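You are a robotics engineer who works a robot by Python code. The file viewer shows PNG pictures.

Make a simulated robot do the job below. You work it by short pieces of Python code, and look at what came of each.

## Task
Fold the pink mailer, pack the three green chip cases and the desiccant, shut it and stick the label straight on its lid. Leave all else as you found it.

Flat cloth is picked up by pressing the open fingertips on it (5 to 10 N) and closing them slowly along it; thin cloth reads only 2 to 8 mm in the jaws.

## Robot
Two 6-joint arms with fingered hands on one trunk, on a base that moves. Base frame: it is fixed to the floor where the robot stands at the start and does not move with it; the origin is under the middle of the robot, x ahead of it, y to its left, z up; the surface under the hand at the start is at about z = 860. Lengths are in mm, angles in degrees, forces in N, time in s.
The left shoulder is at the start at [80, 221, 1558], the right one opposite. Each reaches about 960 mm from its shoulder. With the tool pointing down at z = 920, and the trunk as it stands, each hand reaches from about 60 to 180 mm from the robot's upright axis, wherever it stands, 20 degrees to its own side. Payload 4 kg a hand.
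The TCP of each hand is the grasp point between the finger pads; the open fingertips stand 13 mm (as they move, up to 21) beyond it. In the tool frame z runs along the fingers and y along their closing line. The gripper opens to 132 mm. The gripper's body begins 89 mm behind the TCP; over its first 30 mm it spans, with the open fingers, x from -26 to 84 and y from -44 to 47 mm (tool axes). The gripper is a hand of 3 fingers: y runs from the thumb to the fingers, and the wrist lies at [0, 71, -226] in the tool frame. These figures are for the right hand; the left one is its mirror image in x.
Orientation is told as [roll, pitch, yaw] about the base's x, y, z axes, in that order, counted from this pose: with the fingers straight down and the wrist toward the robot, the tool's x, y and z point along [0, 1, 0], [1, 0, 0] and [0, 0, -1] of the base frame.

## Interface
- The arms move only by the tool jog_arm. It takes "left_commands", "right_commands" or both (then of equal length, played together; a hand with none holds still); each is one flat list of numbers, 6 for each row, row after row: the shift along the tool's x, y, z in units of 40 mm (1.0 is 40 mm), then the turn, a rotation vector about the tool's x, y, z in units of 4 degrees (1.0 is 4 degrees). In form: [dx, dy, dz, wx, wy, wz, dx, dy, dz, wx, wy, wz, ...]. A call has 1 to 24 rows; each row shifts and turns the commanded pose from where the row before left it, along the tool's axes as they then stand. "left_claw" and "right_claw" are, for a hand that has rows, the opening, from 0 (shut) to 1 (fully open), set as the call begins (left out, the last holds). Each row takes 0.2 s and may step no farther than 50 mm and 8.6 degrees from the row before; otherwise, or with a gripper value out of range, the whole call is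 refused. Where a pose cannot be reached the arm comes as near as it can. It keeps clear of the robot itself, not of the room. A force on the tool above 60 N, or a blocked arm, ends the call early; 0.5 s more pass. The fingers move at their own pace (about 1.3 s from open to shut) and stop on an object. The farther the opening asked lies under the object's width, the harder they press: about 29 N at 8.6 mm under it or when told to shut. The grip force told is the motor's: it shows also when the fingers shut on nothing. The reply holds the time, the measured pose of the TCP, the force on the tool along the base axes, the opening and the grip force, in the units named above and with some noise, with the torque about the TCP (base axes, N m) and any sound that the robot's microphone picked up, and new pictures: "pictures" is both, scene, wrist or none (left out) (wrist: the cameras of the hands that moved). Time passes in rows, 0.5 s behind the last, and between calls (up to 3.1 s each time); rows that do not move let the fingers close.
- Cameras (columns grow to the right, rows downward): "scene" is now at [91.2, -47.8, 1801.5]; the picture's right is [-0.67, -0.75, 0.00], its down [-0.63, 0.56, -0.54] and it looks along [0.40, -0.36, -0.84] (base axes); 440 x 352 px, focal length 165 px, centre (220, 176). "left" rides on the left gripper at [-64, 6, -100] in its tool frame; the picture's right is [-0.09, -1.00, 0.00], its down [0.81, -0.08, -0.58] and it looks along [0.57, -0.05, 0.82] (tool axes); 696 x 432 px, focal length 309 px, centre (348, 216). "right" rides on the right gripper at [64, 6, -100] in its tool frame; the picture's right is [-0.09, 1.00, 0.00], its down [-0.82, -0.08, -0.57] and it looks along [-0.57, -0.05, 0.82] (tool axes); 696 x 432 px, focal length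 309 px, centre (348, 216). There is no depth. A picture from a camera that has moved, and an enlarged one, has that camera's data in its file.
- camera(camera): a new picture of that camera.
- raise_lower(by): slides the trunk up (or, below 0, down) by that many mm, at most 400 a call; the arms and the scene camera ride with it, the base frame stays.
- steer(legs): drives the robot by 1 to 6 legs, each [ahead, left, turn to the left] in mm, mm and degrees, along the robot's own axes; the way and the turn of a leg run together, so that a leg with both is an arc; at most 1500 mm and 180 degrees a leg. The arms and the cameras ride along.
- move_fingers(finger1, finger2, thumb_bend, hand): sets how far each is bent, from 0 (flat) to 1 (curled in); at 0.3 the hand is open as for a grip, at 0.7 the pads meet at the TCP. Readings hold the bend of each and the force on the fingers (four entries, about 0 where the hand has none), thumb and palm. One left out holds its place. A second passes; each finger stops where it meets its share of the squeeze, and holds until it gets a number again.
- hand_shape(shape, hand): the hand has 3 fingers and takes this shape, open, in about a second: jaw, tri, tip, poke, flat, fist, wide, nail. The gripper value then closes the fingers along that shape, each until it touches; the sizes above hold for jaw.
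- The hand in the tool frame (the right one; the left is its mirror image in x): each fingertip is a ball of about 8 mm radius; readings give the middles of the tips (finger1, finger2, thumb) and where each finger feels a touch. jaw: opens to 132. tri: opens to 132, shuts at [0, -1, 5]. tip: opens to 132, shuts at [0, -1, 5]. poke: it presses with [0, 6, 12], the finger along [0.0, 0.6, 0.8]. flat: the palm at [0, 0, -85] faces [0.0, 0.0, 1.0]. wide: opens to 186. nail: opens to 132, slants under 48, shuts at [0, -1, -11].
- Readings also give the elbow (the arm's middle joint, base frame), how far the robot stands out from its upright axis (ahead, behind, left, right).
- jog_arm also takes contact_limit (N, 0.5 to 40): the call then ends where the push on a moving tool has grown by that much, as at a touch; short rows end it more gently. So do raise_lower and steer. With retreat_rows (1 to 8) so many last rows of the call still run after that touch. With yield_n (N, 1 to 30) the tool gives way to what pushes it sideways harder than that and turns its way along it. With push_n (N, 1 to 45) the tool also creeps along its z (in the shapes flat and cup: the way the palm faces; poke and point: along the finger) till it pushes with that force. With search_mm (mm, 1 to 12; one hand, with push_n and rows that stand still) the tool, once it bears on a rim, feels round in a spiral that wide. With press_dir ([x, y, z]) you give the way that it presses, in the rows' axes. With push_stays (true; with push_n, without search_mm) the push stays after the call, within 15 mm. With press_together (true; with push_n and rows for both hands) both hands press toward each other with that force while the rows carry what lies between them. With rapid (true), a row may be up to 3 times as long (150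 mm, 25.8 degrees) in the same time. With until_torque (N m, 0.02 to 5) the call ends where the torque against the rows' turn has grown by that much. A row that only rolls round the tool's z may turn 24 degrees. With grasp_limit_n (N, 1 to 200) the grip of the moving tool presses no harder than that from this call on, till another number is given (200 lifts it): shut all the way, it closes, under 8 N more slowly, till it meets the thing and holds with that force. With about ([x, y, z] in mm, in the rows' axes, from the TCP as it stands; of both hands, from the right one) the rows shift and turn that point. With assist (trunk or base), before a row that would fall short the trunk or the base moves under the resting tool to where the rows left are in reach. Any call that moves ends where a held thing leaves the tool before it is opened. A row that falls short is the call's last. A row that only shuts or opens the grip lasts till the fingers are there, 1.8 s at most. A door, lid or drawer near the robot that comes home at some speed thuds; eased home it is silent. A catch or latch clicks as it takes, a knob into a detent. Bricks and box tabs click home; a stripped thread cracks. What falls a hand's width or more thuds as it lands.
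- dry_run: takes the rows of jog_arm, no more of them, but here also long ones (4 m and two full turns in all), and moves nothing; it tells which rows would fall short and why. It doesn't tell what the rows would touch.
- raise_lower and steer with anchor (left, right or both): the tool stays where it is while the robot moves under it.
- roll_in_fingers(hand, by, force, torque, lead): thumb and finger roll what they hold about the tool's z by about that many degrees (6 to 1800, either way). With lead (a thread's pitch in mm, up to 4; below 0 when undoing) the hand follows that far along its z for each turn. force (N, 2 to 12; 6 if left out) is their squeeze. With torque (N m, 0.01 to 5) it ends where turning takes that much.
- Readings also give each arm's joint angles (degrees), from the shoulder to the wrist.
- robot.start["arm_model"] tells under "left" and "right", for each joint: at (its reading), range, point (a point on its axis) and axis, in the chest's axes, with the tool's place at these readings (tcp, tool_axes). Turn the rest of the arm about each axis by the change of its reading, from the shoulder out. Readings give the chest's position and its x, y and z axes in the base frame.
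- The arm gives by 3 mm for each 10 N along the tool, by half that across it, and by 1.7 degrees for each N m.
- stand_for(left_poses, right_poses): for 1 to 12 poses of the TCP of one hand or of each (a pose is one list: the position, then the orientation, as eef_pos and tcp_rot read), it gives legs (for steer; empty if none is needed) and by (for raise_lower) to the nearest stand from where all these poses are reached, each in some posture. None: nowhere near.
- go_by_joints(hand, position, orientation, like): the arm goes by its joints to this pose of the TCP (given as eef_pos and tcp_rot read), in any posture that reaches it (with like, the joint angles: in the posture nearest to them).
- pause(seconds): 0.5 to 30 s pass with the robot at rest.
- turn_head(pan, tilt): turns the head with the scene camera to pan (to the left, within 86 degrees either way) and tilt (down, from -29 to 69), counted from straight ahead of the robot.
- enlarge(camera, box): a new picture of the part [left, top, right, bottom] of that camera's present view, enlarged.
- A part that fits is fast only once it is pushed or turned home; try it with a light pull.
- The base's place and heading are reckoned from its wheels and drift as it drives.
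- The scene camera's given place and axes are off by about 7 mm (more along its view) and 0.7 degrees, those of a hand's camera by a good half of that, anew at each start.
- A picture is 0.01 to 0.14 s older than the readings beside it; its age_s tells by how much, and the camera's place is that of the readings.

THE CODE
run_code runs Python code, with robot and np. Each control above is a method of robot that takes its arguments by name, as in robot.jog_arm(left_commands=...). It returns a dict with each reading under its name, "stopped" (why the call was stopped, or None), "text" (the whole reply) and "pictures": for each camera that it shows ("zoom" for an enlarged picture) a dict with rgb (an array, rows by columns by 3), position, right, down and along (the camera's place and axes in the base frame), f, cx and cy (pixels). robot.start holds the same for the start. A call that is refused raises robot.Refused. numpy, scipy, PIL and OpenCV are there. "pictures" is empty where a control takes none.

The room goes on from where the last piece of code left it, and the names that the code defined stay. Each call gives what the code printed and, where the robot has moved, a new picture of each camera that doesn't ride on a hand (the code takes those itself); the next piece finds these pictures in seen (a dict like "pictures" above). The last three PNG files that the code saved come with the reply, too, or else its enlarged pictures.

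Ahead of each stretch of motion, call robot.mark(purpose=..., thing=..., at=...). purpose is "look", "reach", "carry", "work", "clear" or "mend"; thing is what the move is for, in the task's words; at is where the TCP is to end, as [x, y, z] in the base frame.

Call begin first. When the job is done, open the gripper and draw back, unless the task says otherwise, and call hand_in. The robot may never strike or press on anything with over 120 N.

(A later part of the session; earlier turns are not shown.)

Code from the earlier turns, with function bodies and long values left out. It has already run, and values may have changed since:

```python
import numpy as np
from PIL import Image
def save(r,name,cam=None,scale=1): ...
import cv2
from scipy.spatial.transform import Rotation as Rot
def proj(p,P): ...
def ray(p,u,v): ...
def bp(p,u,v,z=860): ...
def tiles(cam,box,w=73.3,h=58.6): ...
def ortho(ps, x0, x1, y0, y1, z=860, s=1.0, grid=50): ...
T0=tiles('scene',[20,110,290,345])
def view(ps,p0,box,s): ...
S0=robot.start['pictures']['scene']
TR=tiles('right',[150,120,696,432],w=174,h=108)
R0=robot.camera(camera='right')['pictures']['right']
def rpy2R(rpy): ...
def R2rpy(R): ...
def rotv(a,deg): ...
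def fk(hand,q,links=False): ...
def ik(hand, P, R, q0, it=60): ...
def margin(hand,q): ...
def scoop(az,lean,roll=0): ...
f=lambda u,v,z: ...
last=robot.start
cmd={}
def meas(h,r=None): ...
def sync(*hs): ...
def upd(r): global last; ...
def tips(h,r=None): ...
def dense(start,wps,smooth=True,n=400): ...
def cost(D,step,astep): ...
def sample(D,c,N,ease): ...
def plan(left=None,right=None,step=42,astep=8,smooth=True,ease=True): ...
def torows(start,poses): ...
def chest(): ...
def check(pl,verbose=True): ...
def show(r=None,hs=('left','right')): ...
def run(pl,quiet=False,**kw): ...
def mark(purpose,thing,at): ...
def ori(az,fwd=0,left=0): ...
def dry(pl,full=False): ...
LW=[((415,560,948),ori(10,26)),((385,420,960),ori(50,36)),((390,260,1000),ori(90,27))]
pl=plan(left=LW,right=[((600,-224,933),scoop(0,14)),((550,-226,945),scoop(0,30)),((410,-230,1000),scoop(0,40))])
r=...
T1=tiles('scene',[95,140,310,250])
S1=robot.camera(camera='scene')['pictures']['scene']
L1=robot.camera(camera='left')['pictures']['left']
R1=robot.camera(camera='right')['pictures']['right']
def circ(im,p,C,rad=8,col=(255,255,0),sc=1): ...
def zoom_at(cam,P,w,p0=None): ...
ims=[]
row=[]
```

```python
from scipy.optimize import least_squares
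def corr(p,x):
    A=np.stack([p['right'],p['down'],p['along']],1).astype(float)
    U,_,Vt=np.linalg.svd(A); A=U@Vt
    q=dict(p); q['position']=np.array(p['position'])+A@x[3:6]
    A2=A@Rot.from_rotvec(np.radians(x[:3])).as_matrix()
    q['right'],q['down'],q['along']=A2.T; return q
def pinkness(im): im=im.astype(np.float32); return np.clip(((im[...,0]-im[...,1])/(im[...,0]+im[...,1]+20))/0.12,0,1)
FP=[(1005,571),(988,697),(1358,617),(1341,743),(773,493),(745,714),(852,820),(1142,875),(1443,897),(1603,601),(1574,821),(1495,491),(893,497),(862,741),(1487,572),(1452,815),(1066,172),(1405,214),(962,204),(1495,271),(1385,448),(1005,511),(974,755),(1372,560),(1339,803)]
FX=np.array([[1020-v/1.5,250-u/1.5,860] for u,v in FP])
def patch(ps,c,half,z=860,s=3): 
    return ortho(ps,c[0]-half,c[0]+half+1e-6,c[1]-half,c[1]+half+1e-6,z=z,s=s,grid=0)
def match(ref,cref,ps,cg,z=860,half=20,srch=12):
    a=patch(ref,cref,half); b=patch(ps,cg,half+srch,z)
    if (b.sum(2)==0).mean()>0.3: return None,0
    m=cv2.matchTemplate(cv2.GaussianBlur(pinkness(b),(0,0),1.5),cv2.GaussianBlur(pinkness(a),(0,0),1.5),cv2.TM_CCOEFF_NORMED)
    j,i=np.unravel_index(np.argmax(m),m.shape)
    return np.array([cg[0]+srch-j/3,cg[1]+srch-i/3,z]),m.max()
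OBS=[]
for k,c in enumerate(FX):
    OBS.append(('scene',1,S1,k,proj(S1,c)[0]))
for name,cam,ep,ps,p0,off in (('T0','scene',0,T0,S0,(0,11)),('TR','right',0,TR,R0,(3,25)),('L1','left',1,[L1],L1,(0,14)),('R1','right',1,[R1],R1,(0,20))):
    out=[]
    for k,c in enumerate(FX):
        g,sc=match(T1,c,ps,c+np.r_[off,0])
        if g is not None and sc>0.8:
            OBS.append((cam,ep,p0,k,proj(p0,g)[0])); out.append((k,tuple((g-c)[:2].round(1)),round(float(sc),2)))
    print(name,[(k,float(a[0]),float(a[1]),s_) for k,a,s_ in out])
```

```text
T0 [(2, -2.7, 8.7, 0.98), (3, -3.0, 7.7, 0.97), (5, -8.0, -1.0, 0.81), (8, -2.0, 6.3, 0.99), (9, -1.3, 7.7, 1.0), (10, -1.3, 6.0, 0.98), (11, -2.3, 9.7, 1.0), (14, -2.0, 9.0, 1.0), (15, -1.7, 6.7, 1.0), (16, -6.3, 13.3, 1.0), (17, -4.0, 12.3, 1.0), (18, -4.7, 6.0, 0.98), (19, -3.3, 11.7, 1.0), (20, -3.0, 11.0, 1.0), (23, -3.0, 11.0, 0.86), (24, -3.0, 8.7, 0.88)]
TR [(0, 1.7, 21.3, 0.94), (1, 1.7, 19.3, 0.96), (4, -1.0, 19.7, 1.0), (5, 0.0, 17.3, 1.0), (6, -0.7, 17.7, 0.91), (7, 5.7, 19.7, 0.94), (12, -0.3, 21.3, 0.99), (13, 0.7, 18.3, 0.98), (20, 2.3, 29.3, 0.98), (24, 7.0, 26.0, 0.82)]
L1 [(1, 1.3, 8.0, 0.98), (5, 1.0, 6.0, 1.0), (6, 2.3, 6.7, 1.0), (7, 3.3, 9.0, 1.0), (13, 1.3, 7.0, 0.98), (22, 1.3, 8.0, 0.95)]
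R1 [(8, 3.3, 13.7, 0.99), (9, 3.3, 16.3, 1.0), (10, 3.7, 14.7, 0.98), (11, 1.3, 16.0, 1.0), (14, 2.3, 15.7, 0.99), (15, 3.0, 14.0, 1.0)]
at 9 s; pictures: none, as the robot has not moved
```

```python
OBS=[o for o in OBS if not ((o[2] is S0 and o[3] in (5,18,23,24)) or (o[2] is R0 and o[3]==24))]
TOBS=[]
def addtip(cam,p,C,duv,sig): TOBS.append((cam,p,np.array(C),proj(p,C)[0]+np.array(duv),sig))
addtip('left',L1,tips('left').mean(0),(8,-7.2),1.5); addtip('right',R1,tips('right').mean(0),(3.7,0),1.5)
addtip('scene',S1,tips('left')[2],(2.5,-0.4),0.3); addtip('scene',S1,tips('right')[0],(3.3,-0.73),0.3); addtip('scene',S1,tips('right')[1],(3.2,-0.5),0.3); addtip('scene',S1,tips('right')[2],(2.8,0),0.3)
CI={'scene':0,'left':1,'right':2}
def solve(zprior=(863,8)):
    nF=len(FX)
    def res(x):
        cs=x[:18].reshape(3,6); z=x[18]; e0=x[19:22]; F=x[22:].reshape(nF,2); out=[]
        for cam,ep,p,k,uv in OBS:
            P=np.r_[F[k],z]
            if ep==0: P=rotv([0,0,1],e0[2])@P+np.r_[e0[:2],0]
            out+=list((proj(corr(p,cs[CI[cam]]),P)[0]-uv)/(0.15 if cam=='scene' else 0.8))
        for cam,p,C,uv,sig in TOBS: out+=list((proj(corr(p,cs[CI[cam]]),C)[0]-uv)/sig)
        out+=list(cs[0]/[.5,.5,.5,5,5,9])+list(cs[1]/[.35,.35,.35,2.7,2.7,4])+list(cs[2]/[.35,.35,.35,2.7,2.7,4])
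        out+=[(z-zprior[0])/zprior[1]]+list(e0/[10,10,1])
        return np.array(out)
    x0=np.r_[np.zeros(18),863,0,0,0,FX[:,:2].ravel()]
    s=least_squares(res,x0); cov=np.linalg.inv(s.jac.T@s.jac)
    print('rms',np.sqrt((s.fun**2).mean()),'z',s.x[18],np.sqrt(cov[18,18]),'e0',s.x[19:22]); print(s.x[:18].reshape(3,6))
    return s.x
X=solve()
CAL={c:X[6*i:6*i+6] for c,i in CI.items()}
F=X[22:].reshape(-1,2); cen=F[:4].mean(0); d=F[0]+F[1]-F[2]-F[3]; ang=np.degrees(np.arctan2(-d[0],d[1])); print(cen,ang)
print(((F-cen)@rotv([0,0,1],ang)[:2,:2]).round(1).tolist())
```

```text
rms 0.4188044095496049 z 862.7214186821296 1.4252479892063041 e0 [-2.63  4.38  0.57]
[[ 0.01 -0.41  0.03 -5.92  3.53 10.26]
 [-0.14 -0.23 -0.02 -2.28  2.72 -2.85]
 [-0.18 -0.01  0.17 -1.95 -0.52 -2.09]]
[ 580.21 -518.24] -7.454618160963998
[[42.0, 117.0], [-42.0, 116.9], [41.8, -117.0], [-41.8, -116.9], [72.9, 274.8], [-73.8, 273.8], [-134.6, 195.1], [-144.4, 1.2], [-133.1, -196.9], [73.2, -274.8], [-72.4, -275.3], [135.2, -195.2], [80.3, 196.6], [-81.7, 195.3], [82.1, -196.9], [-79.0, -195.6], [306.7, 112.4], [308.0, -112.3], [277.4, 177.2], [278.4, -175.9], [154.0, -119.4], [80.7, 122.2], [-81.4, 121.1], [80.0, -121.1], [-81.0, -120.9]]
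at 9 s; pictures: none, as the robot has not moved
```

```python
BOX={'o':np.array([580.2,-518.2,860.]),'a':-7.45}
def RB(): return rotv([0,0,1],BOX['a'])
def W(p): return BOX['o']+np.asarray(p,float)@RB().T
def Bx(P): return (np.asarray(P,float)-BOX['o'])@RB()
def WP(p,R): return (W(p),RB()@R)
def inbox(p,cam):
    q=corr(p,CAL[cam]); q['position']=Bx(q['position'])
    for k in ('right','down','along'): q[k]=q[k]@RB()
    return q
T1b=[inbox(p,'scene') for p in T1]
Image.fromarray(ortho(T1b,-170,400,-300,60,z=2.7,s=3,grid=20)).save('a.png')
```

```text
at 9 s; pictures: a.png
```

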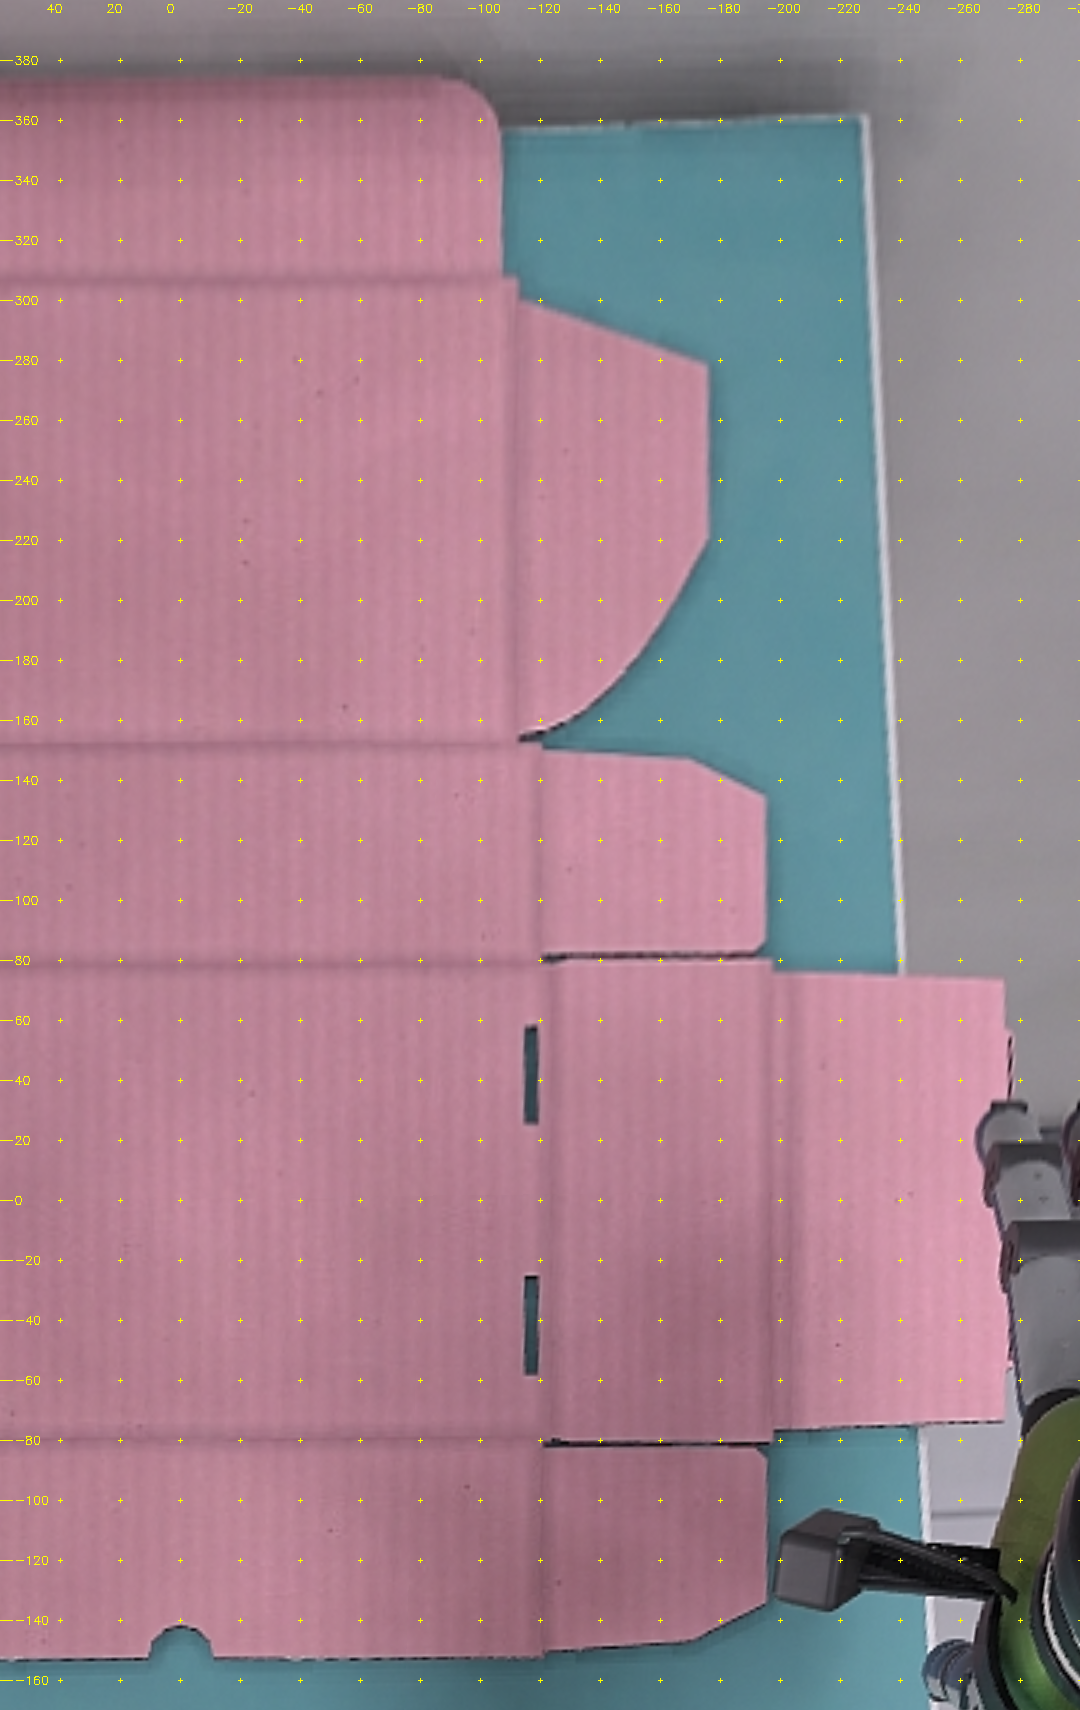

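```python
def BP(p,R): return WP(p,R)
def bpose(h,r=None):
    P,R=meas(h,r); return Bx(P),RB().T@R
def btips(h,r=None): return Bx(tips(h,r))
def tip_pose(C,R,off):   # TCP pose that puts tool point off at C
    return (np.array(C,float)-R@np.array(off,float),R)
def level_roll(R0_,a,b):  # turn about the tool's x so that tool points a and b are equally high
    best=min(np.arange(-15,15,0.05),key=lambda t:abs((R0_@rotv([1,0,0],t)@(np.array(a)-np.array(b)))[2]))
    return R0_@rotv([1,0,0],best)
ft=np.array(last['left_fingertips'])
RL=ori(90,8); low=0 if (RL@ft[0])[2]<(RL@ft[1])[2] else 1
RL=level_roll(RL,ft[low],ft[2]); print(low,ft@RL.T)
holdP=np.array([0,90,0])+[0,0,2.7+8-(RL@ft[2])[2]]
pl=plan(left=[WP((-60,170,110),ori(90,18)),WP(holdP+[0,0,18],RL)],right=[WP((-175,-40,60),scoop(0,20))])
check(pl); dry(pl)
mark('reach','pink mailer',W((-175,-40,60)))
r=upd(robot.hand_shape(shape='nail',hand='right')); print(r['right_bend'],r['right_fingertips'],r['right_grip_width'])
r=run(pl,right_claw=0.3); print(r['right_bend'],r['right_fingertips'],r['right_grip_width'])
print(btips('left'),btips('right'))
L2=robot.camera(camera='left')['pictures']['left']; R2=robot.camera(camera='right')['pictures']['right']
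Image.fromarray(np.hstack([L2['rgb'],R2['rgb']])).save('a.png')
p=zoom_at('right',tips('right').mean(0),240); Image.fromarray(p['rgb']).resize((1044,648)).save('b.png')
p=zoom_at('left',tips('right').mean(0),150); Image.fromarray(p['rgb']).resize((1044,648)).save('c.png')
```

```text
1 [[ 12.18  74.48  -1.86]
 [-11.66  74.58  -5.41]
 [  0.86 -73.81  -5.39]]
left 8 margins [22, 25, 28, 30, 33, 36, 39, 40] end q [ -8.     9.43   0.    73.84  39.42 -74.01  86.54]
right 8 margins [13, 11, 10, 8, 7, 6, 6, 6] end q [ -34.21   -7.59    0.     99.47   11.9  -108.3    36.91]
every row is in reach
[0.3, 0.3, 0.3] [[12.3, 73.1, 4.8], [-11.7, 74.6, 5.2], [-0.5, -74.6, 3.6]] 131.8
t 11.9 stopped None {}
left [ 592.4 -428.5  893.3] err [ 0.53  0.46 -0.79] aerr 0.2 F [0.4, -0.5, -0.2] w 132.0 gf 0.0 ff [0.1, 0.0, 0.1, 0.1, 0.0, 0.1] {}
right [ 403.2 -536.2  919.2] err [ 1.71 -1.03 -0.8 ] aerr 0.3 F [0.3, -0.5, -0.2] w 38.3 gf 0.1 ff [0.0, 0.0, 0.1, 0.1, 0.0, 0.0] {}
[0.62, 0.62, 0.48] [[12.0, 27.0, -9.6], [-11.7, 26.6, -9.8], [-0.2, -29.0, -12.3]] 38.3
[[ 12.51 165.03  31.54]
 [-11.32 165.09  27.95]
 [  1.47  16.72  27.84]] [[-151.01  -28.91   77.44]
 [-151.54  -52.61   77.45]
 [-204.63  -40.88   60.89]]
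at 12 s; pictures: scene, a.png, b.png, c.png
```

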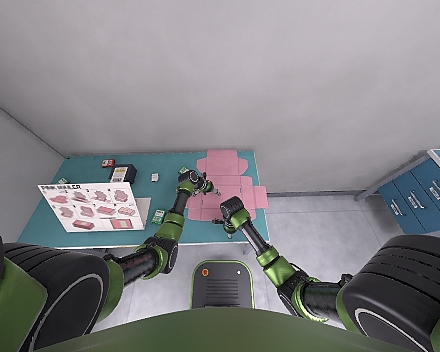

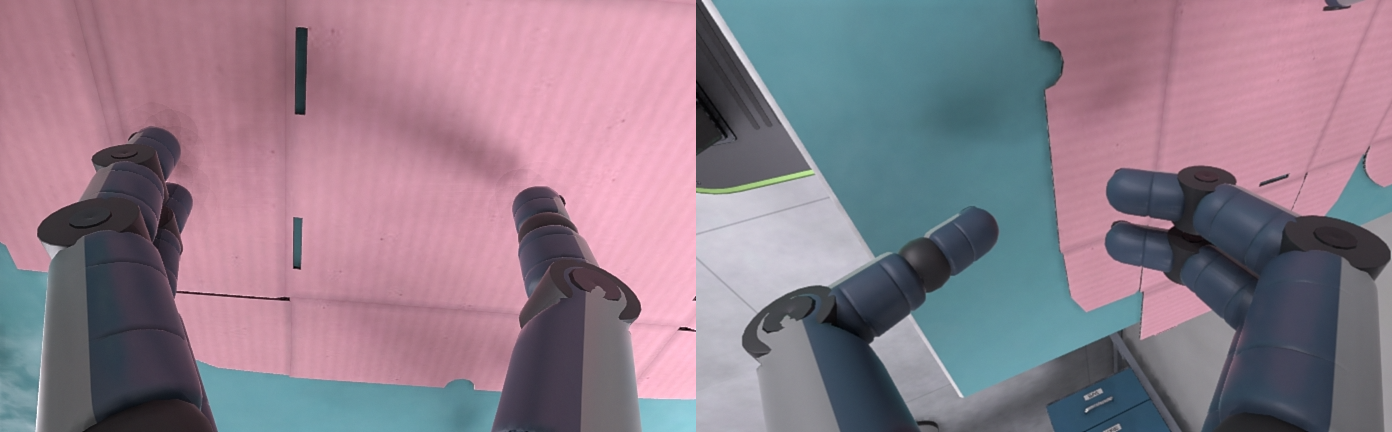

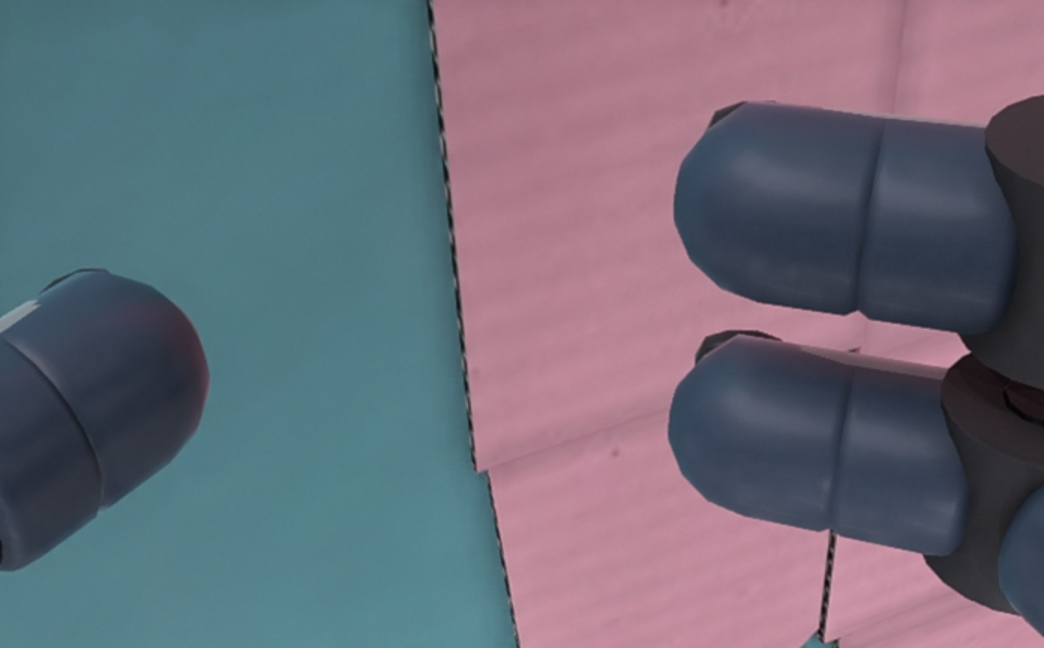

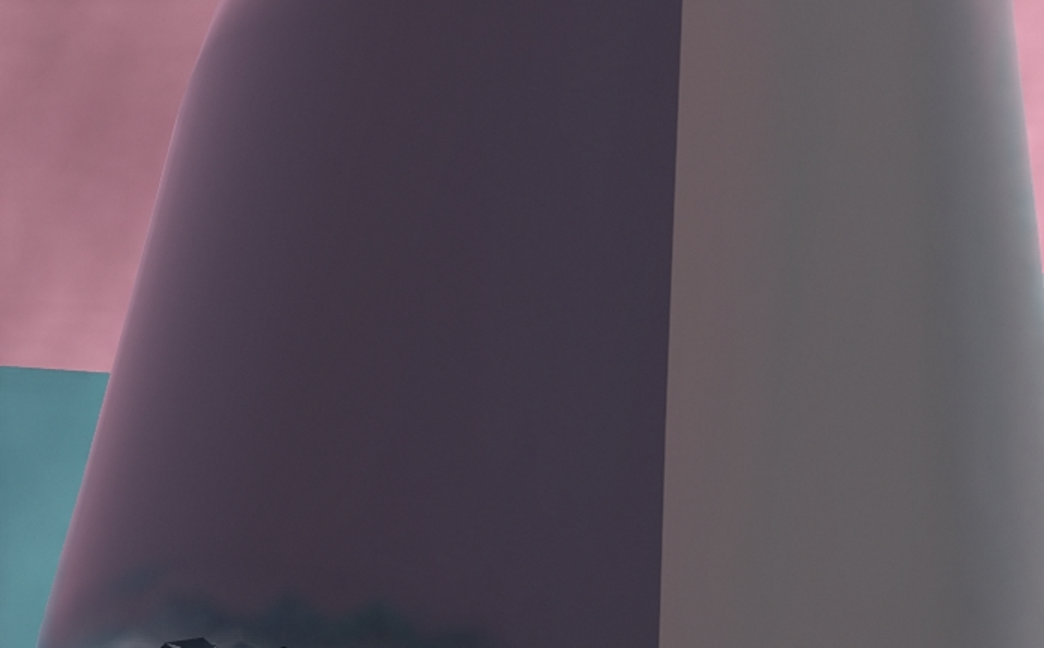

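```python
def intool(p,h,r=None):
    P,R=meas(h,r); q=corr(p,CAL[h]); q['position']=(q['position']-P)@R
    for k in ('right','down','along'): q[k]=q[k]@R
    return q
def profile(ps,xp,s=5,y0=-90,y1=90,z0=-90,z1=25):
    yy,zz=np.meshgrid(y0+(np.arange((y1-y0)*s)+.5)/s,z0+(np.arange((z1-z0)*s)+.5)/s)
    out=np.zeros(yy.shape+(3,),np.uint8)
    for p in ps:
        uv,d=proj(p,np.stack([np.full_like(yy,xp),yy,zz],-1))
        im=cv2.remap(p['rgb'],(uv[...,0]-.5).astype(np.float32),(uv[...,1]-.5).astype(np.float32),cv2.INTER_CUBIC)
        k=im.sum(2)>0; out[k]=im[k]
    for y in range(y0,y1,10):
        cv2.putText(out,str(y),((y-y0)*s-8,12),0,0.35,(255,255,0),1)
        for z in range(z0,z1,10): cv2.drawMarker(out,((y-y0)*s,(z-z0)*s),(255,255,0),cv2.MARKER_CROSS,4,1)
    for z in range(z0,z1,10): cv2.putText(out,str(z),(2,(z-z0)*s+4),0,0.35,(255,255,0),1)
    return out
q=intool(R2,'right')
Image.fromarray(np.vstack([np.hstack([profile([q],0,y1=0,s=7),profile([q],12,y0=0,s=7)]),np.hstack([profile([q],10,y1=0,s=7),profile([q],22,y0=0,s=7)])])).save('a.png')
```

```text
at 12 s; pictures: a.png
```

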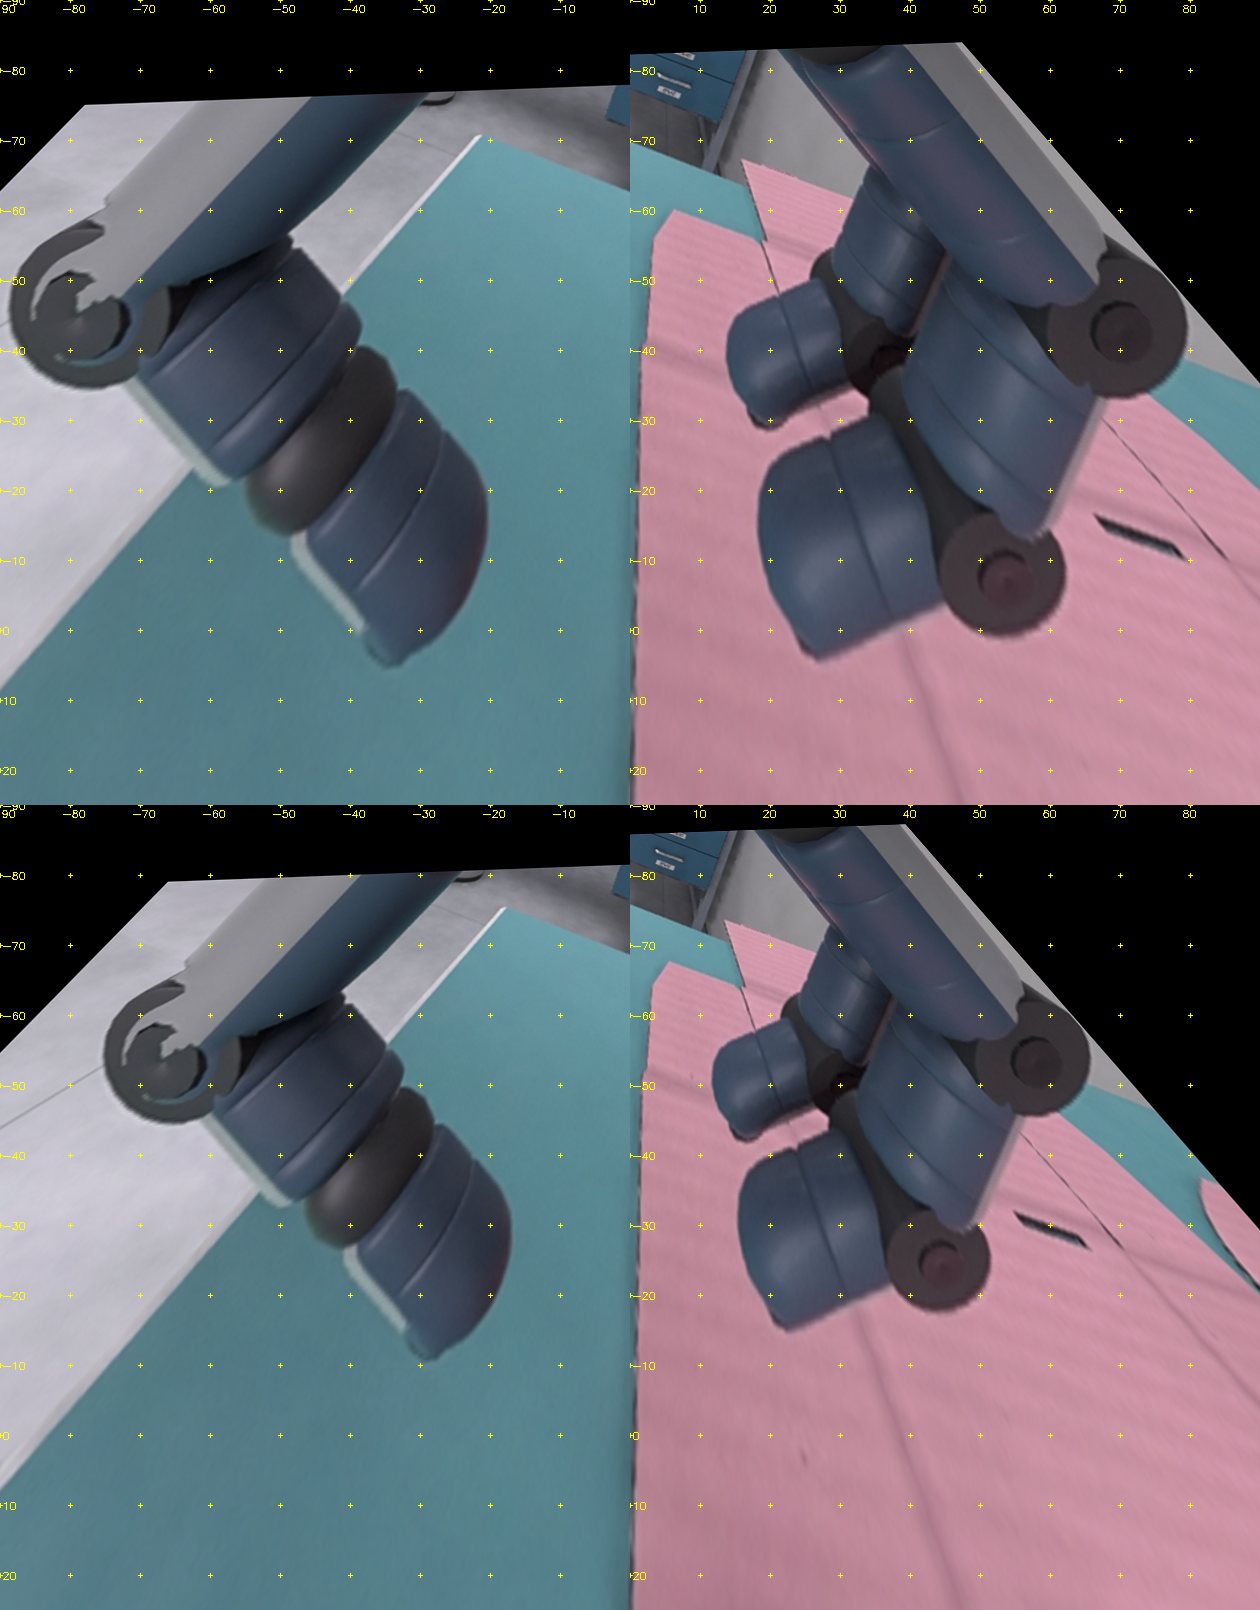

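```python
mark('work','pink mailer',W(holdP))
pl=plan(left=[WP(holdP+[0,0,-5],RL)],step=3,ease=False)
r=run(pl,contact_limit=5); print(r['text'][:200]); print(btips('left'))
r=upd(robot.pause(seconds=0.5)); show(); print(btips('left')); print(r['text'])
```

```text
STOP stopped in row 8 (left hand): the force on the tool changed by as much as was asked; the commanded pose now lies on the row's line, as far along as the tool got
t 14.3 stopped stopped in row 8 (left hand): the force on the tool changed by as much as was asked; the commanded pose now lies on the row's line, as far along as the tool got {}
left [ 592.4 -427.2  875.5] err [0. 0. 0.] aerr 0.0 F [-0.4, 0.7, 2.6] w 132.0 gf 0.1 ff [0.0, 0.5, 0.1, 0.1, 1.6, 0.0] {'left_touch': [None, [12.5, 74.0, 12.0], [0.7, -76.8, 12.4]]}
time: 14.3
left_eef_pos: [592.4, -427.2, 875.5]
left_tcp_rot: [-7.9, -0.9, 82.8]
left_force: [-0.4, 0.7, 2.6]
left_torque: [-0.05, 0.0, -0.01]
left_grip_width: 132.0
left_finger_force: 0.1
left_shape:
[[ 12.33 166.31  13.44]
 [-11.51 166.36   9.93]
 [  1.51  14.98  10.88]]
t 14.8 stopped None {}
left [ 592.3 -426.7  875.6] err [-0.1  0.5  0.1] aerr 0.1 F [0.1, -1.0, 2.3] w 132.1 gf 0.0 ff [0.0, 0.7, 0.1, 0.1, 1.6, 0.0] {'left_touch': [None, [13.1, 73.9, 11.5], [0.4, -76.3, 12.3]]}
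right [ 404.7 -536.7  918.8] err [ 3.21 -1.53 -1.2 ] aerr 0.3 F [0.3, -0.3, -0.8] w 39.3 gf 0.1 ff [0.0, 0.0, 0.0, 0.0, 0.1, 0.0] {}
[[ 12.3  166.77  13.54]
 [-11.54 166.86  10.03]
 [  1.21  15.46  10.98]]
time: 14.8
left_eef_pos: [592.3, -426.7, 875.6]
left_tcp_rot: [-7.9, -0.9, 82.7]
left_force: [0.1, -1.0, 2.3]
left_mean force: [-0.07, -0.22, 2.39]
left_torque: [-0.08, 0.05, -0.02]
left_grip_width: 132.1
left_finger_force: 0.0
left_shape: jaw
left_bend: [0.3, 0.3, 0.29]
left_finger forces: [0.0, 0.7, 0.1, 0.1, 1.6, 0.0]
left_fingertips: [[-11.8, 74.4, 4.9], [12.3, 74.5, 5.1], [-0.4, -76.9, 3.5]]
left_touch: [-, [13.1, 73.9, 11.5], [0.4, -76.3, 12.3]]
left_joint angles: [-8.0, 9.6, 0.0, 71.0, 40.1, -71.7, 84.6]
left_elbow: [249.5, -270.3, 1194.2]
right_eef_pos: [404.7, -536.7, 918.8]
right_tcp_rot: [0.2, -19.9, -7.7]
right_force: [0.3, -0.3, -0.8]
right_mean force: [-0.1, -0.13, 0.26]
right_torque: [-0.01, 0.01, 0.03]
right_grip_width: 39.3
right_finger_force: 0.1
right_shape: nail
right_bend: [0.62, 0.62, 0.48]
right_finger forces: [0.0, 0.0, 0.0, 0.0, 0.1, 0.0]
right_fingertips: [[12.3, 28.2, -11.5], [-11.6, 27.6, -10.4], [-0.2, -29.0, -12.3]]
right_joint angles: [-33.9, -8.2, 0.0, 100.3, 12.0, -108.2, 36.8]
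right_elbow: [83.5, -690.6, 1183.5]
trunk travel left (down, up): [-811.0, 29.0]
robot x, y, heading: [48.9, -456.9, -6.8]
stands out: [611.0, 290.0, 302.0, 320.0]
chest position: [49.0, -456.0, 1558.5]
chest axes: [[0.9928, -0.1198, -0.0016], [0.1198, 0.9928, 0.0001], [0.0016, -0.0002, 1.0]]
head pan, tilt: [0.0, 58.1]
at 15 s; pictures: scene
```

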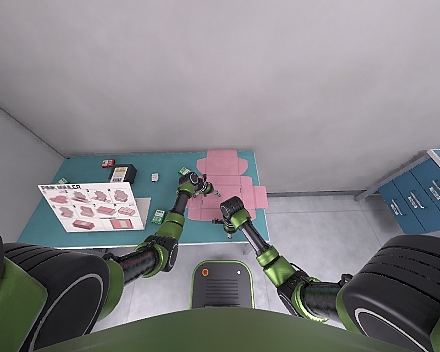

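```python
def show(r=None,hs=('left','right')):
    r=r or last
    extra=[l for l in r['text'].split('\n') if not l.startswith(('left_','right_','time','trunk','robot x','stands','chest','head'))]
    print('t',r['time'],extra)
    for h in hs:
        P,R=meas(h,r)
        print(h,'box',Bx(P),'err',(P-cmd[h][0])@RB(),'aerr %.1f'%np.degrees(Rot.from_matrix(R.T@cmd[h][1]).magnitude()),'F',np.array(r.get(h+'_mean force',r[h+'_force']))@RB(),'w',r[h+'_grip_width'],'ff',r[h+'_finger forces'],'touch',r.get(h+'_touch'))
        print('   tips',btips(h,r).round(1).tolist())
def still(h,n=3,**kw):
    r=upd(robot.jog_arm(**{h+'_commands':[0.]*6*n},**kw)); return r
def down_dir(h): return [float(x) for x in cmd[h][1].T@np.array([0,0,-1.])]
r=still('left',4,push_n=7,push_stays=True,press_dir=down_dir('left')); show(r,['left'])
sync('right')
TH=np.array([-0.2,-29.0,-12.3]); Rn=scoop(0,15)
mark('reach','pink mailer',W(tip_pose((-166,-40,9),Rn,TH)[0]))
r=run(plan(right=[WP(*tip_pose((-170,-40,25),Rn,TH)),WP(*tip_pose((-167,-40,16),Rn,TH))],step=15))
r=run(plan(right=[WP(*tip_pose((-167,-40,5),Rn,TH))],step=2,ease=False),contact_limit=2.5)
p=zoom_at('right',tips('right')[2],200); Image.fromarray(p['rgb']).resize((1044,648)).save('b.png')
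```

```text
t 15.9 ["left joints allow a turn about the tool's z of: [280.0, -70.0]"]
left box [ 1.21 90.22 15.4 ] err [ 0.91 -1.59 -0.1 ] aerr 0.1 F [-0.05 -0.68  4.82] w 131.8 ff [0.0, 1.7, 0.0, 0.0, 4.0, 0.0] touch [None, [13.5, 74.5, 11.0], [0.3, -75.0, 11.0]]
   tips [[13.3, 164.7, 13.2], [-10.6, 164.8, 9.7], [2.1, 15.7, 10.5]]
t 17.7 ["right joints allow a turn about the tool's z of: [130.0, -210.0]"]
right box [-136.72  -39.56   12.5 ] err [-0.92  0.24  0.88] aerr 0.3 F [ 0.44 -0.25 -0.1 ] w 39.3 ff [0.1, 0.1, 0.1, 0.0, 0.0, 0.1] touch None
   tips [[-112.5, -27.3, 31.0], [-112.8, -51.2, 29.8], [-167.9, -39.7, 16.8]]
STOP stopped in row 5 (right hand): the force on the tool changed by as much as was asked; the commanded pose now lies on the row's line, as far along as the tool got
t 19.3 ["right joints allow a turn about the tool's z of: [130.0, -210.0]", "stopped in row 5 (right hand): the force on the tool changed by as much as was asked; the commanded pose now lies on the row's line, as far along as the tool got"]
right box [-135.52  -40.31    6.2 ] err [0. 0. 0.] aerr 0.0 F [-0.16 -0.32  0.5 ] w 39.4 ff [0.0, 0.0, 0.0, 0.0, 0.4, 0.0] touch [None, None, [-2.1, -28.3, -0.6]]
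   tips [[-111.3, -28.1, 24.7], [-111.6, -52.0, 23.5], [-166.7, -40.5, 10.5]]
at 19 s; pictures: scene, b.png
```

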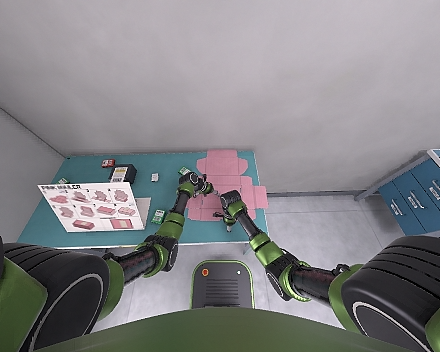

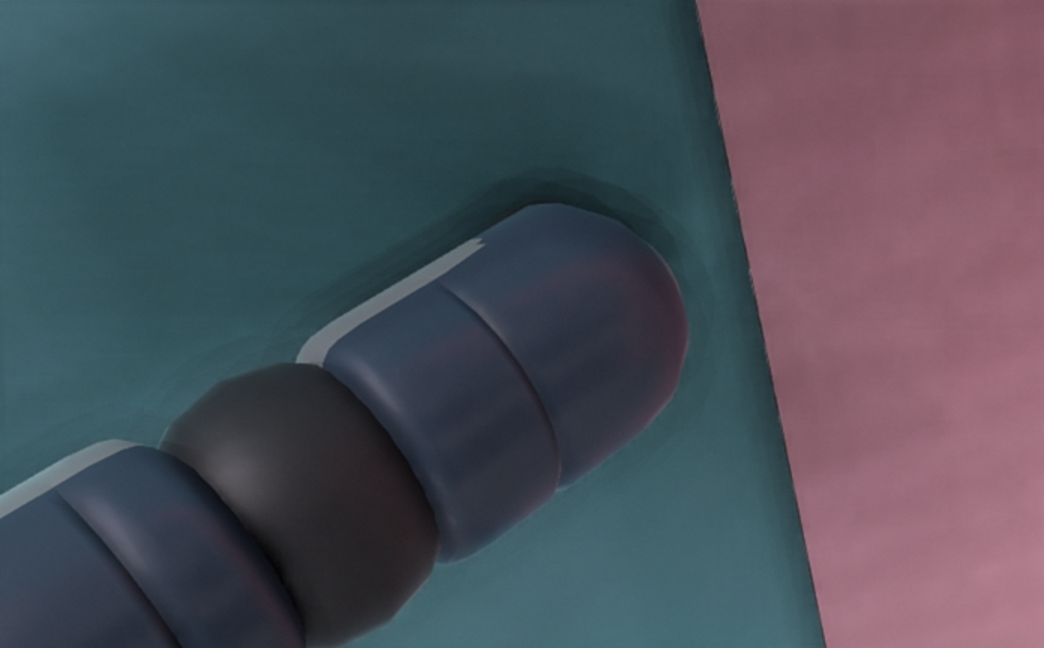

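```python
NE=np.array([-0.2,-28.3,-0.6])
def tp_box(h,off,r=None):
    P,R=bpose(h,r); return P+R@np.array(off)
q=inbox(p,'right'); print('edge',bp(q,730/1.5,180/1.5,2.7),bp(q,815/1.5,590/1.5,2.7),'nail',tp_box('right',NE))
Rn=scoop(0,27)
mark('work','pink mailer',W(tip_pose((-150,-40,-1.5),Rn,NE)[0]))
r=run(plan(right=[WP(*tip_pose((-159,-40,-0.5),scoop(0,24),NE)),WP(*tip_pose((-156,-40,-1.5),Rn,NE)),WP(*tip_pose((-149,-40,-1.8),Rn,NE))],step=2.5,astep=4,ease=False))
print('nail',tp_box('right',NE),r['right_fingertips'])
p=zoom_at('right',tips('right')[2],200); Image.fromarray(p['rgb']).resize((1044,648)).save('b.png')
```

```text
edge [-152.84  -36.46    2.7 ] [-152.51  -79.97    2.7 ] nail [-162.98  -40.44   -0.64]
t 21.3 ["right joints allow a turn about the tool's z of: [120.0, -210.0]"]
right box [-125.45  -40.2    12.3 ] err [-1.93 -0.4   1.79] aerr 0.5 F [-4.29  0.45  3.6 ] w 40.6 ff [0.0, 0.0, 0.0, 0.1, 5.2, 0.0] touch [None, None, [1.8, -27.4, -2.5]]
   tips [[-105.4, -27.8, 35.2], [-105.4, -51.7, 34.0], [-157.7, -40.5, 9.9]]
nail [-151.02  -40.56    0.17] [[12.3, 28.2, -11.5], [-11.6, 27.6, -10.4], [-0.1, -29.9, -12.3]]
at 21 s; pictures: scene, b.png
```

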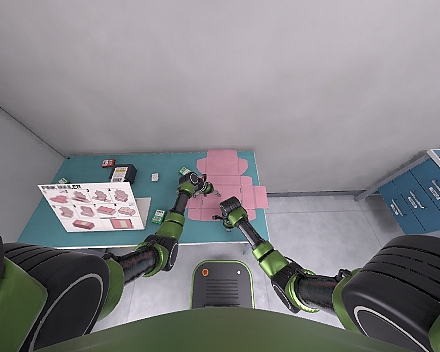

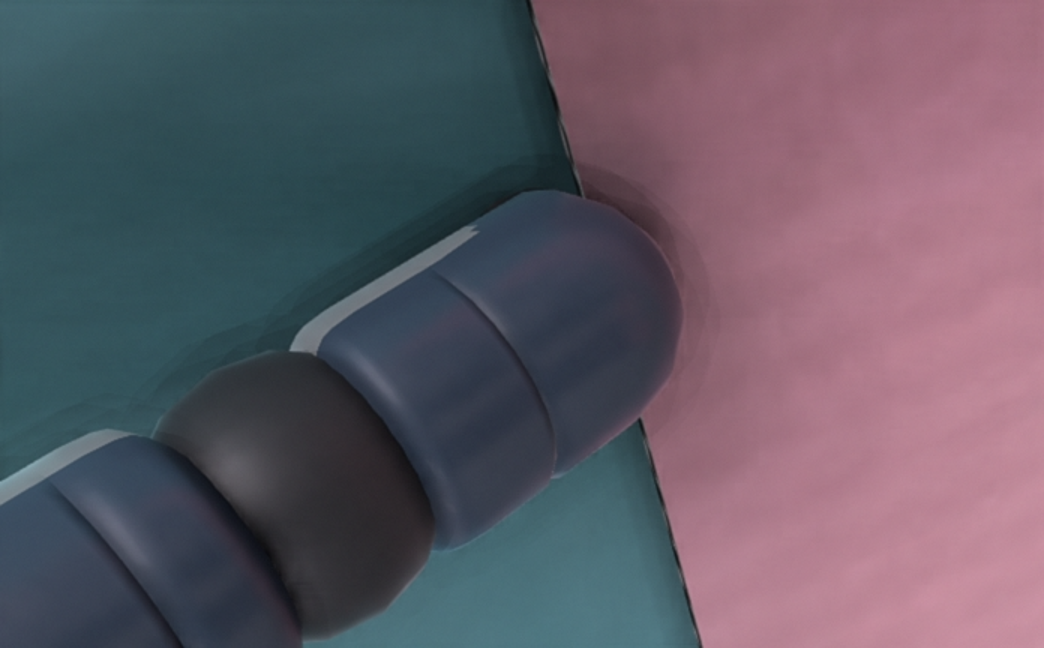

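```python
def arcF(th,rad,v=-40): 
    t=np.radians(th); return np.array([-79.5-rad*np.cos(t),v,1.5+rad*np.sin(t)])
wps=[WP(*tip_pose(arcF(th,69.5),Rn,NE)) for th in (0,6,12,18,25)]
mark('work','pink mailer',wps[-1][0])
r=run(plan(right=wps,step=5,ease=False)); show(r,['left'])
print('nail',tp_box('right',NE),r['right_fingertips'])
R2=robot.camera(camera='right')['pictures']['right']; L2=robot.camera(camera='left')['pictures']['left']
Image.fromarray(np.hstack([L2['rgb'],R2['rgb']])).save('a.png')
```

```text
t 24.2 ["right joints allow a turn about the tool's z of: [120.0, -210.0]"]
right box [-117.13  -39.02   45.  ] err [-0.13  0.78  1.81] aerr 0.3 F [0.19 0.13 0.7 ] w 40.1 ff [0.0, 0.0, 0.0, 0.0, 0.0, 0.0] touch None
   tips [[-97.2, -26.6, 67.9], [-97.2, -50.5, 66.8], [-148.4, -39.4, 43.1]]
t 24.2 ["right joints allow a turn about the tool's z of: [120.0, -210.0]"]
left box [ 1.6  90.37 15.5 ] err [ 1.3  -1.44  0.  ] aerr 0.1 F [ 0.32 -0.87  7.1 ] w 131.2 ff [0.0, 2.7, 0.0, 0.0, 3.8, 0.0] touch [None, [13.8, 75.7, 11.2], [1.4, -75.4, 10.7]]
   tips [[13.8, 164.8, 13.3], [-9.7, 164.1, 10.8], [2.6, 15.1, 11.1]]
nail [-142.66  -39.33   32.78] [[12.3, 28.2, -11.5], [-11.6, 27.6, -10.4], [-0.3, -28.8, -12.4]]
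at 24 s; pictures: scene, a.png
```

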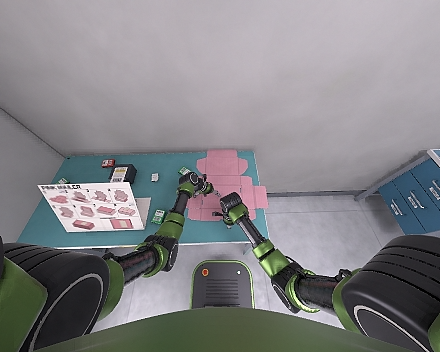

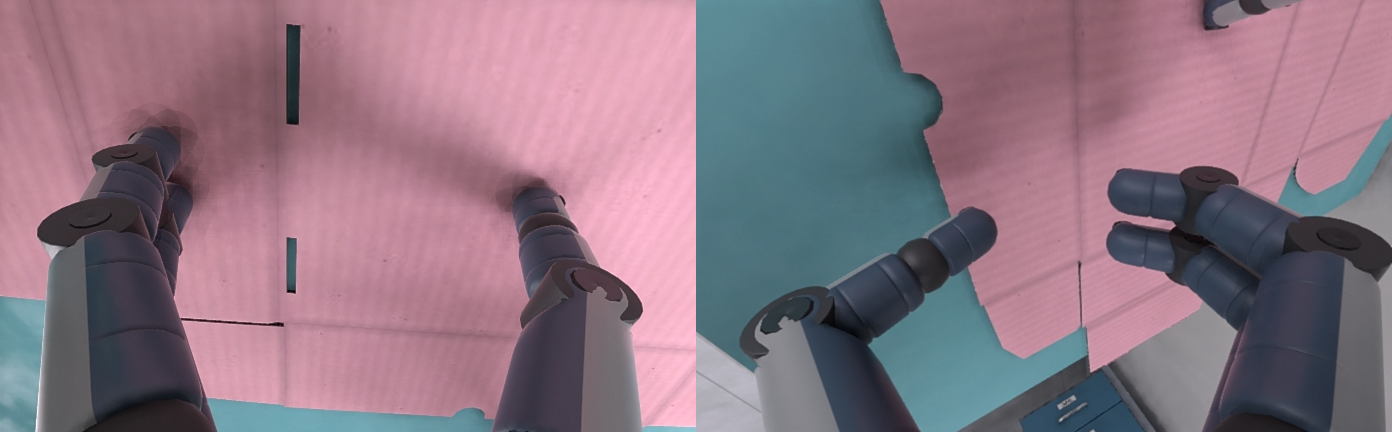

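```python
HW=1.3  # hinge height
def panels(A={},zoff=1.4):
    g=lambda k:A.get(k,0.)
    def H(p,a,deg):
        M=np.eye(4); R=rotv(a,deg); p=np.array([p[0],p[1],HW]); M[:3,:3]=R; M[:3,3]=p-R@p; return M
    M={'base':np.eye(4)}; S={}
    S['base']=[(-79.5,-124),(79.5,-124),(79.5,124),(-79.5,124)]
    M['F']=H((-79.5,0),(0,1,0),g('F')); S['F']=[(-79.5,-121),(-152.5,-121),(-152.5,-10),(-145,-8),(-142,0),(-145,8),(-152.5,10),(-152.5,121),(-79.5,121)]
    M['B']=H((79.5,0),(0,-1,0),g('B')); S['B']=[(79.5,-121),(152,-121),(152,121),(79.5,121)]
    M['lid']=M['B']@H((152,0),(0,-1,0),g('lid')); S['lid']=[(152,-112),(306.5,-112),(306.5,112),(152,112)]
    M['T']=M['lid']@H((306.5,0),(0,-1,0),g('T')); S['T']=[(306.5,-107),(357,-107),(369,-101),(374.5,-88),(374.5,88),(369,101),(357,107),(306.5,107)]
    for n,s in (('L',1),('R',-1)):
        m=lambda pts:[(u,s*v) for u,v in pts]
        ear=[(82,120),(82,191),(86,195.5),(135,195.5),(147,170),(150,120)]
        M['F'+n]=M['F']@H((0,s*120),(s,0,0),g('F'+n)); S['F'+n]=m([(-u,v) for u,v in ear])
        M['B'+n]=M['B']@H((0,s*120),(s,0,0),g('B'+n)); S['B'+n]=m(ear)
        M['D'+n]=M['lid']@H((0,s*112),(s,0,0),g('D'+n)); S['D'+n]=m([(155,112),(160,130),(170,143),(190,158),(221,176),(278,176),(300,112)])
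        M['S'+n]=H((0,s*124),(s,0,0),g('S'+n)); S['S'+n]=m([(-80.5,124),(-80.5,197),(80.5,197),(80.5,124)])
        M['P'+n]=M['S'+n]@H((0,s*197),(s,0,0),g('I'+n)/2); S['P'+n]=m([(-76.5,197),(-76.5,204),(76.5,204),(76.5,197)])
        M['I'+n]=M['P'+n]@H((0,s*204),(s,0,0),g('I'+n)/2); S['I'+n]=m([(-76.5,204),(-73.5,274.5),(-57,274.5),(-55,278),(-29,278),(-27,274.5),(27,274.5),(29,278),(55,278),(57,274.5),(73.5,274.5),(76.5,204)])
        for k,u in enumerate((-42,42)):
            M['slot%s%d'%(n,k)]=np.eye(4); S['slot%s%d'%(n,k)]=m([(u-16,114.7),(u+16,114.7),(u+16,119.3),(u-16,119.3)])
    out={}
    for k in S:
        P=np.array([[u,v,HW+zoff,1] for u,v in S[k]]); out[k]=(P@M[k].T)[:,:3]
    return out,M
def draw(q,A={},sc=1.0,only=None,col=(0,255,255),im=None):
    if im is None: im=cv2.resize(q['rgb'],None,fx=sc,fy=sc,interpolation=cv2.INTER_CUBIC)
    for k,P in panels(A)[0].items():
        if only and k not in only: continue
        for i in range(len(P)):
            seg=np.linspace(P[i],P[(i+1)%len(P)],12); uv,d=proj(q,seg); ok=(d>20)&(np.abs(uv).max(1)<5000)
            if ok.sum()>1: cv2.polylines(im,[np.round((uv[ok]*sc-.5)*16).astype(np.int32)],False,col,1,cv2.LINE_AA,4)
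    return im
def cam(c): return inbox(robot.camera(camera=c)['pictures'][c],c)
def zcam(c,box): return inbox(robot.enlarge(camera=c,box=box)['pictures']['zoom'],c)
def sceneview(box=[170,140,275,235],s=10):
    T=tiles('scene',box); S=robot.camera(camera='scene')['pictures']['scene']
    q=dict(S); q['rgb']=view(T,S,box,s); q['f']=S['f']*s; q['cx']=(S['cx']-box[0])*s; q['cy']=(S['cy']-box[1])*s
    return inbox(q,'scene')
def sv(name,im): Image.fromarray(im).save(name)
sv('a.png',draw(cam('right'),sc=2)); sv('b.png',draw(cam('left'),sc=2)); sv('c.png',draw(sceneview()))
```

```text
at 24 s; pictures: a.png, b.png, c.png
```

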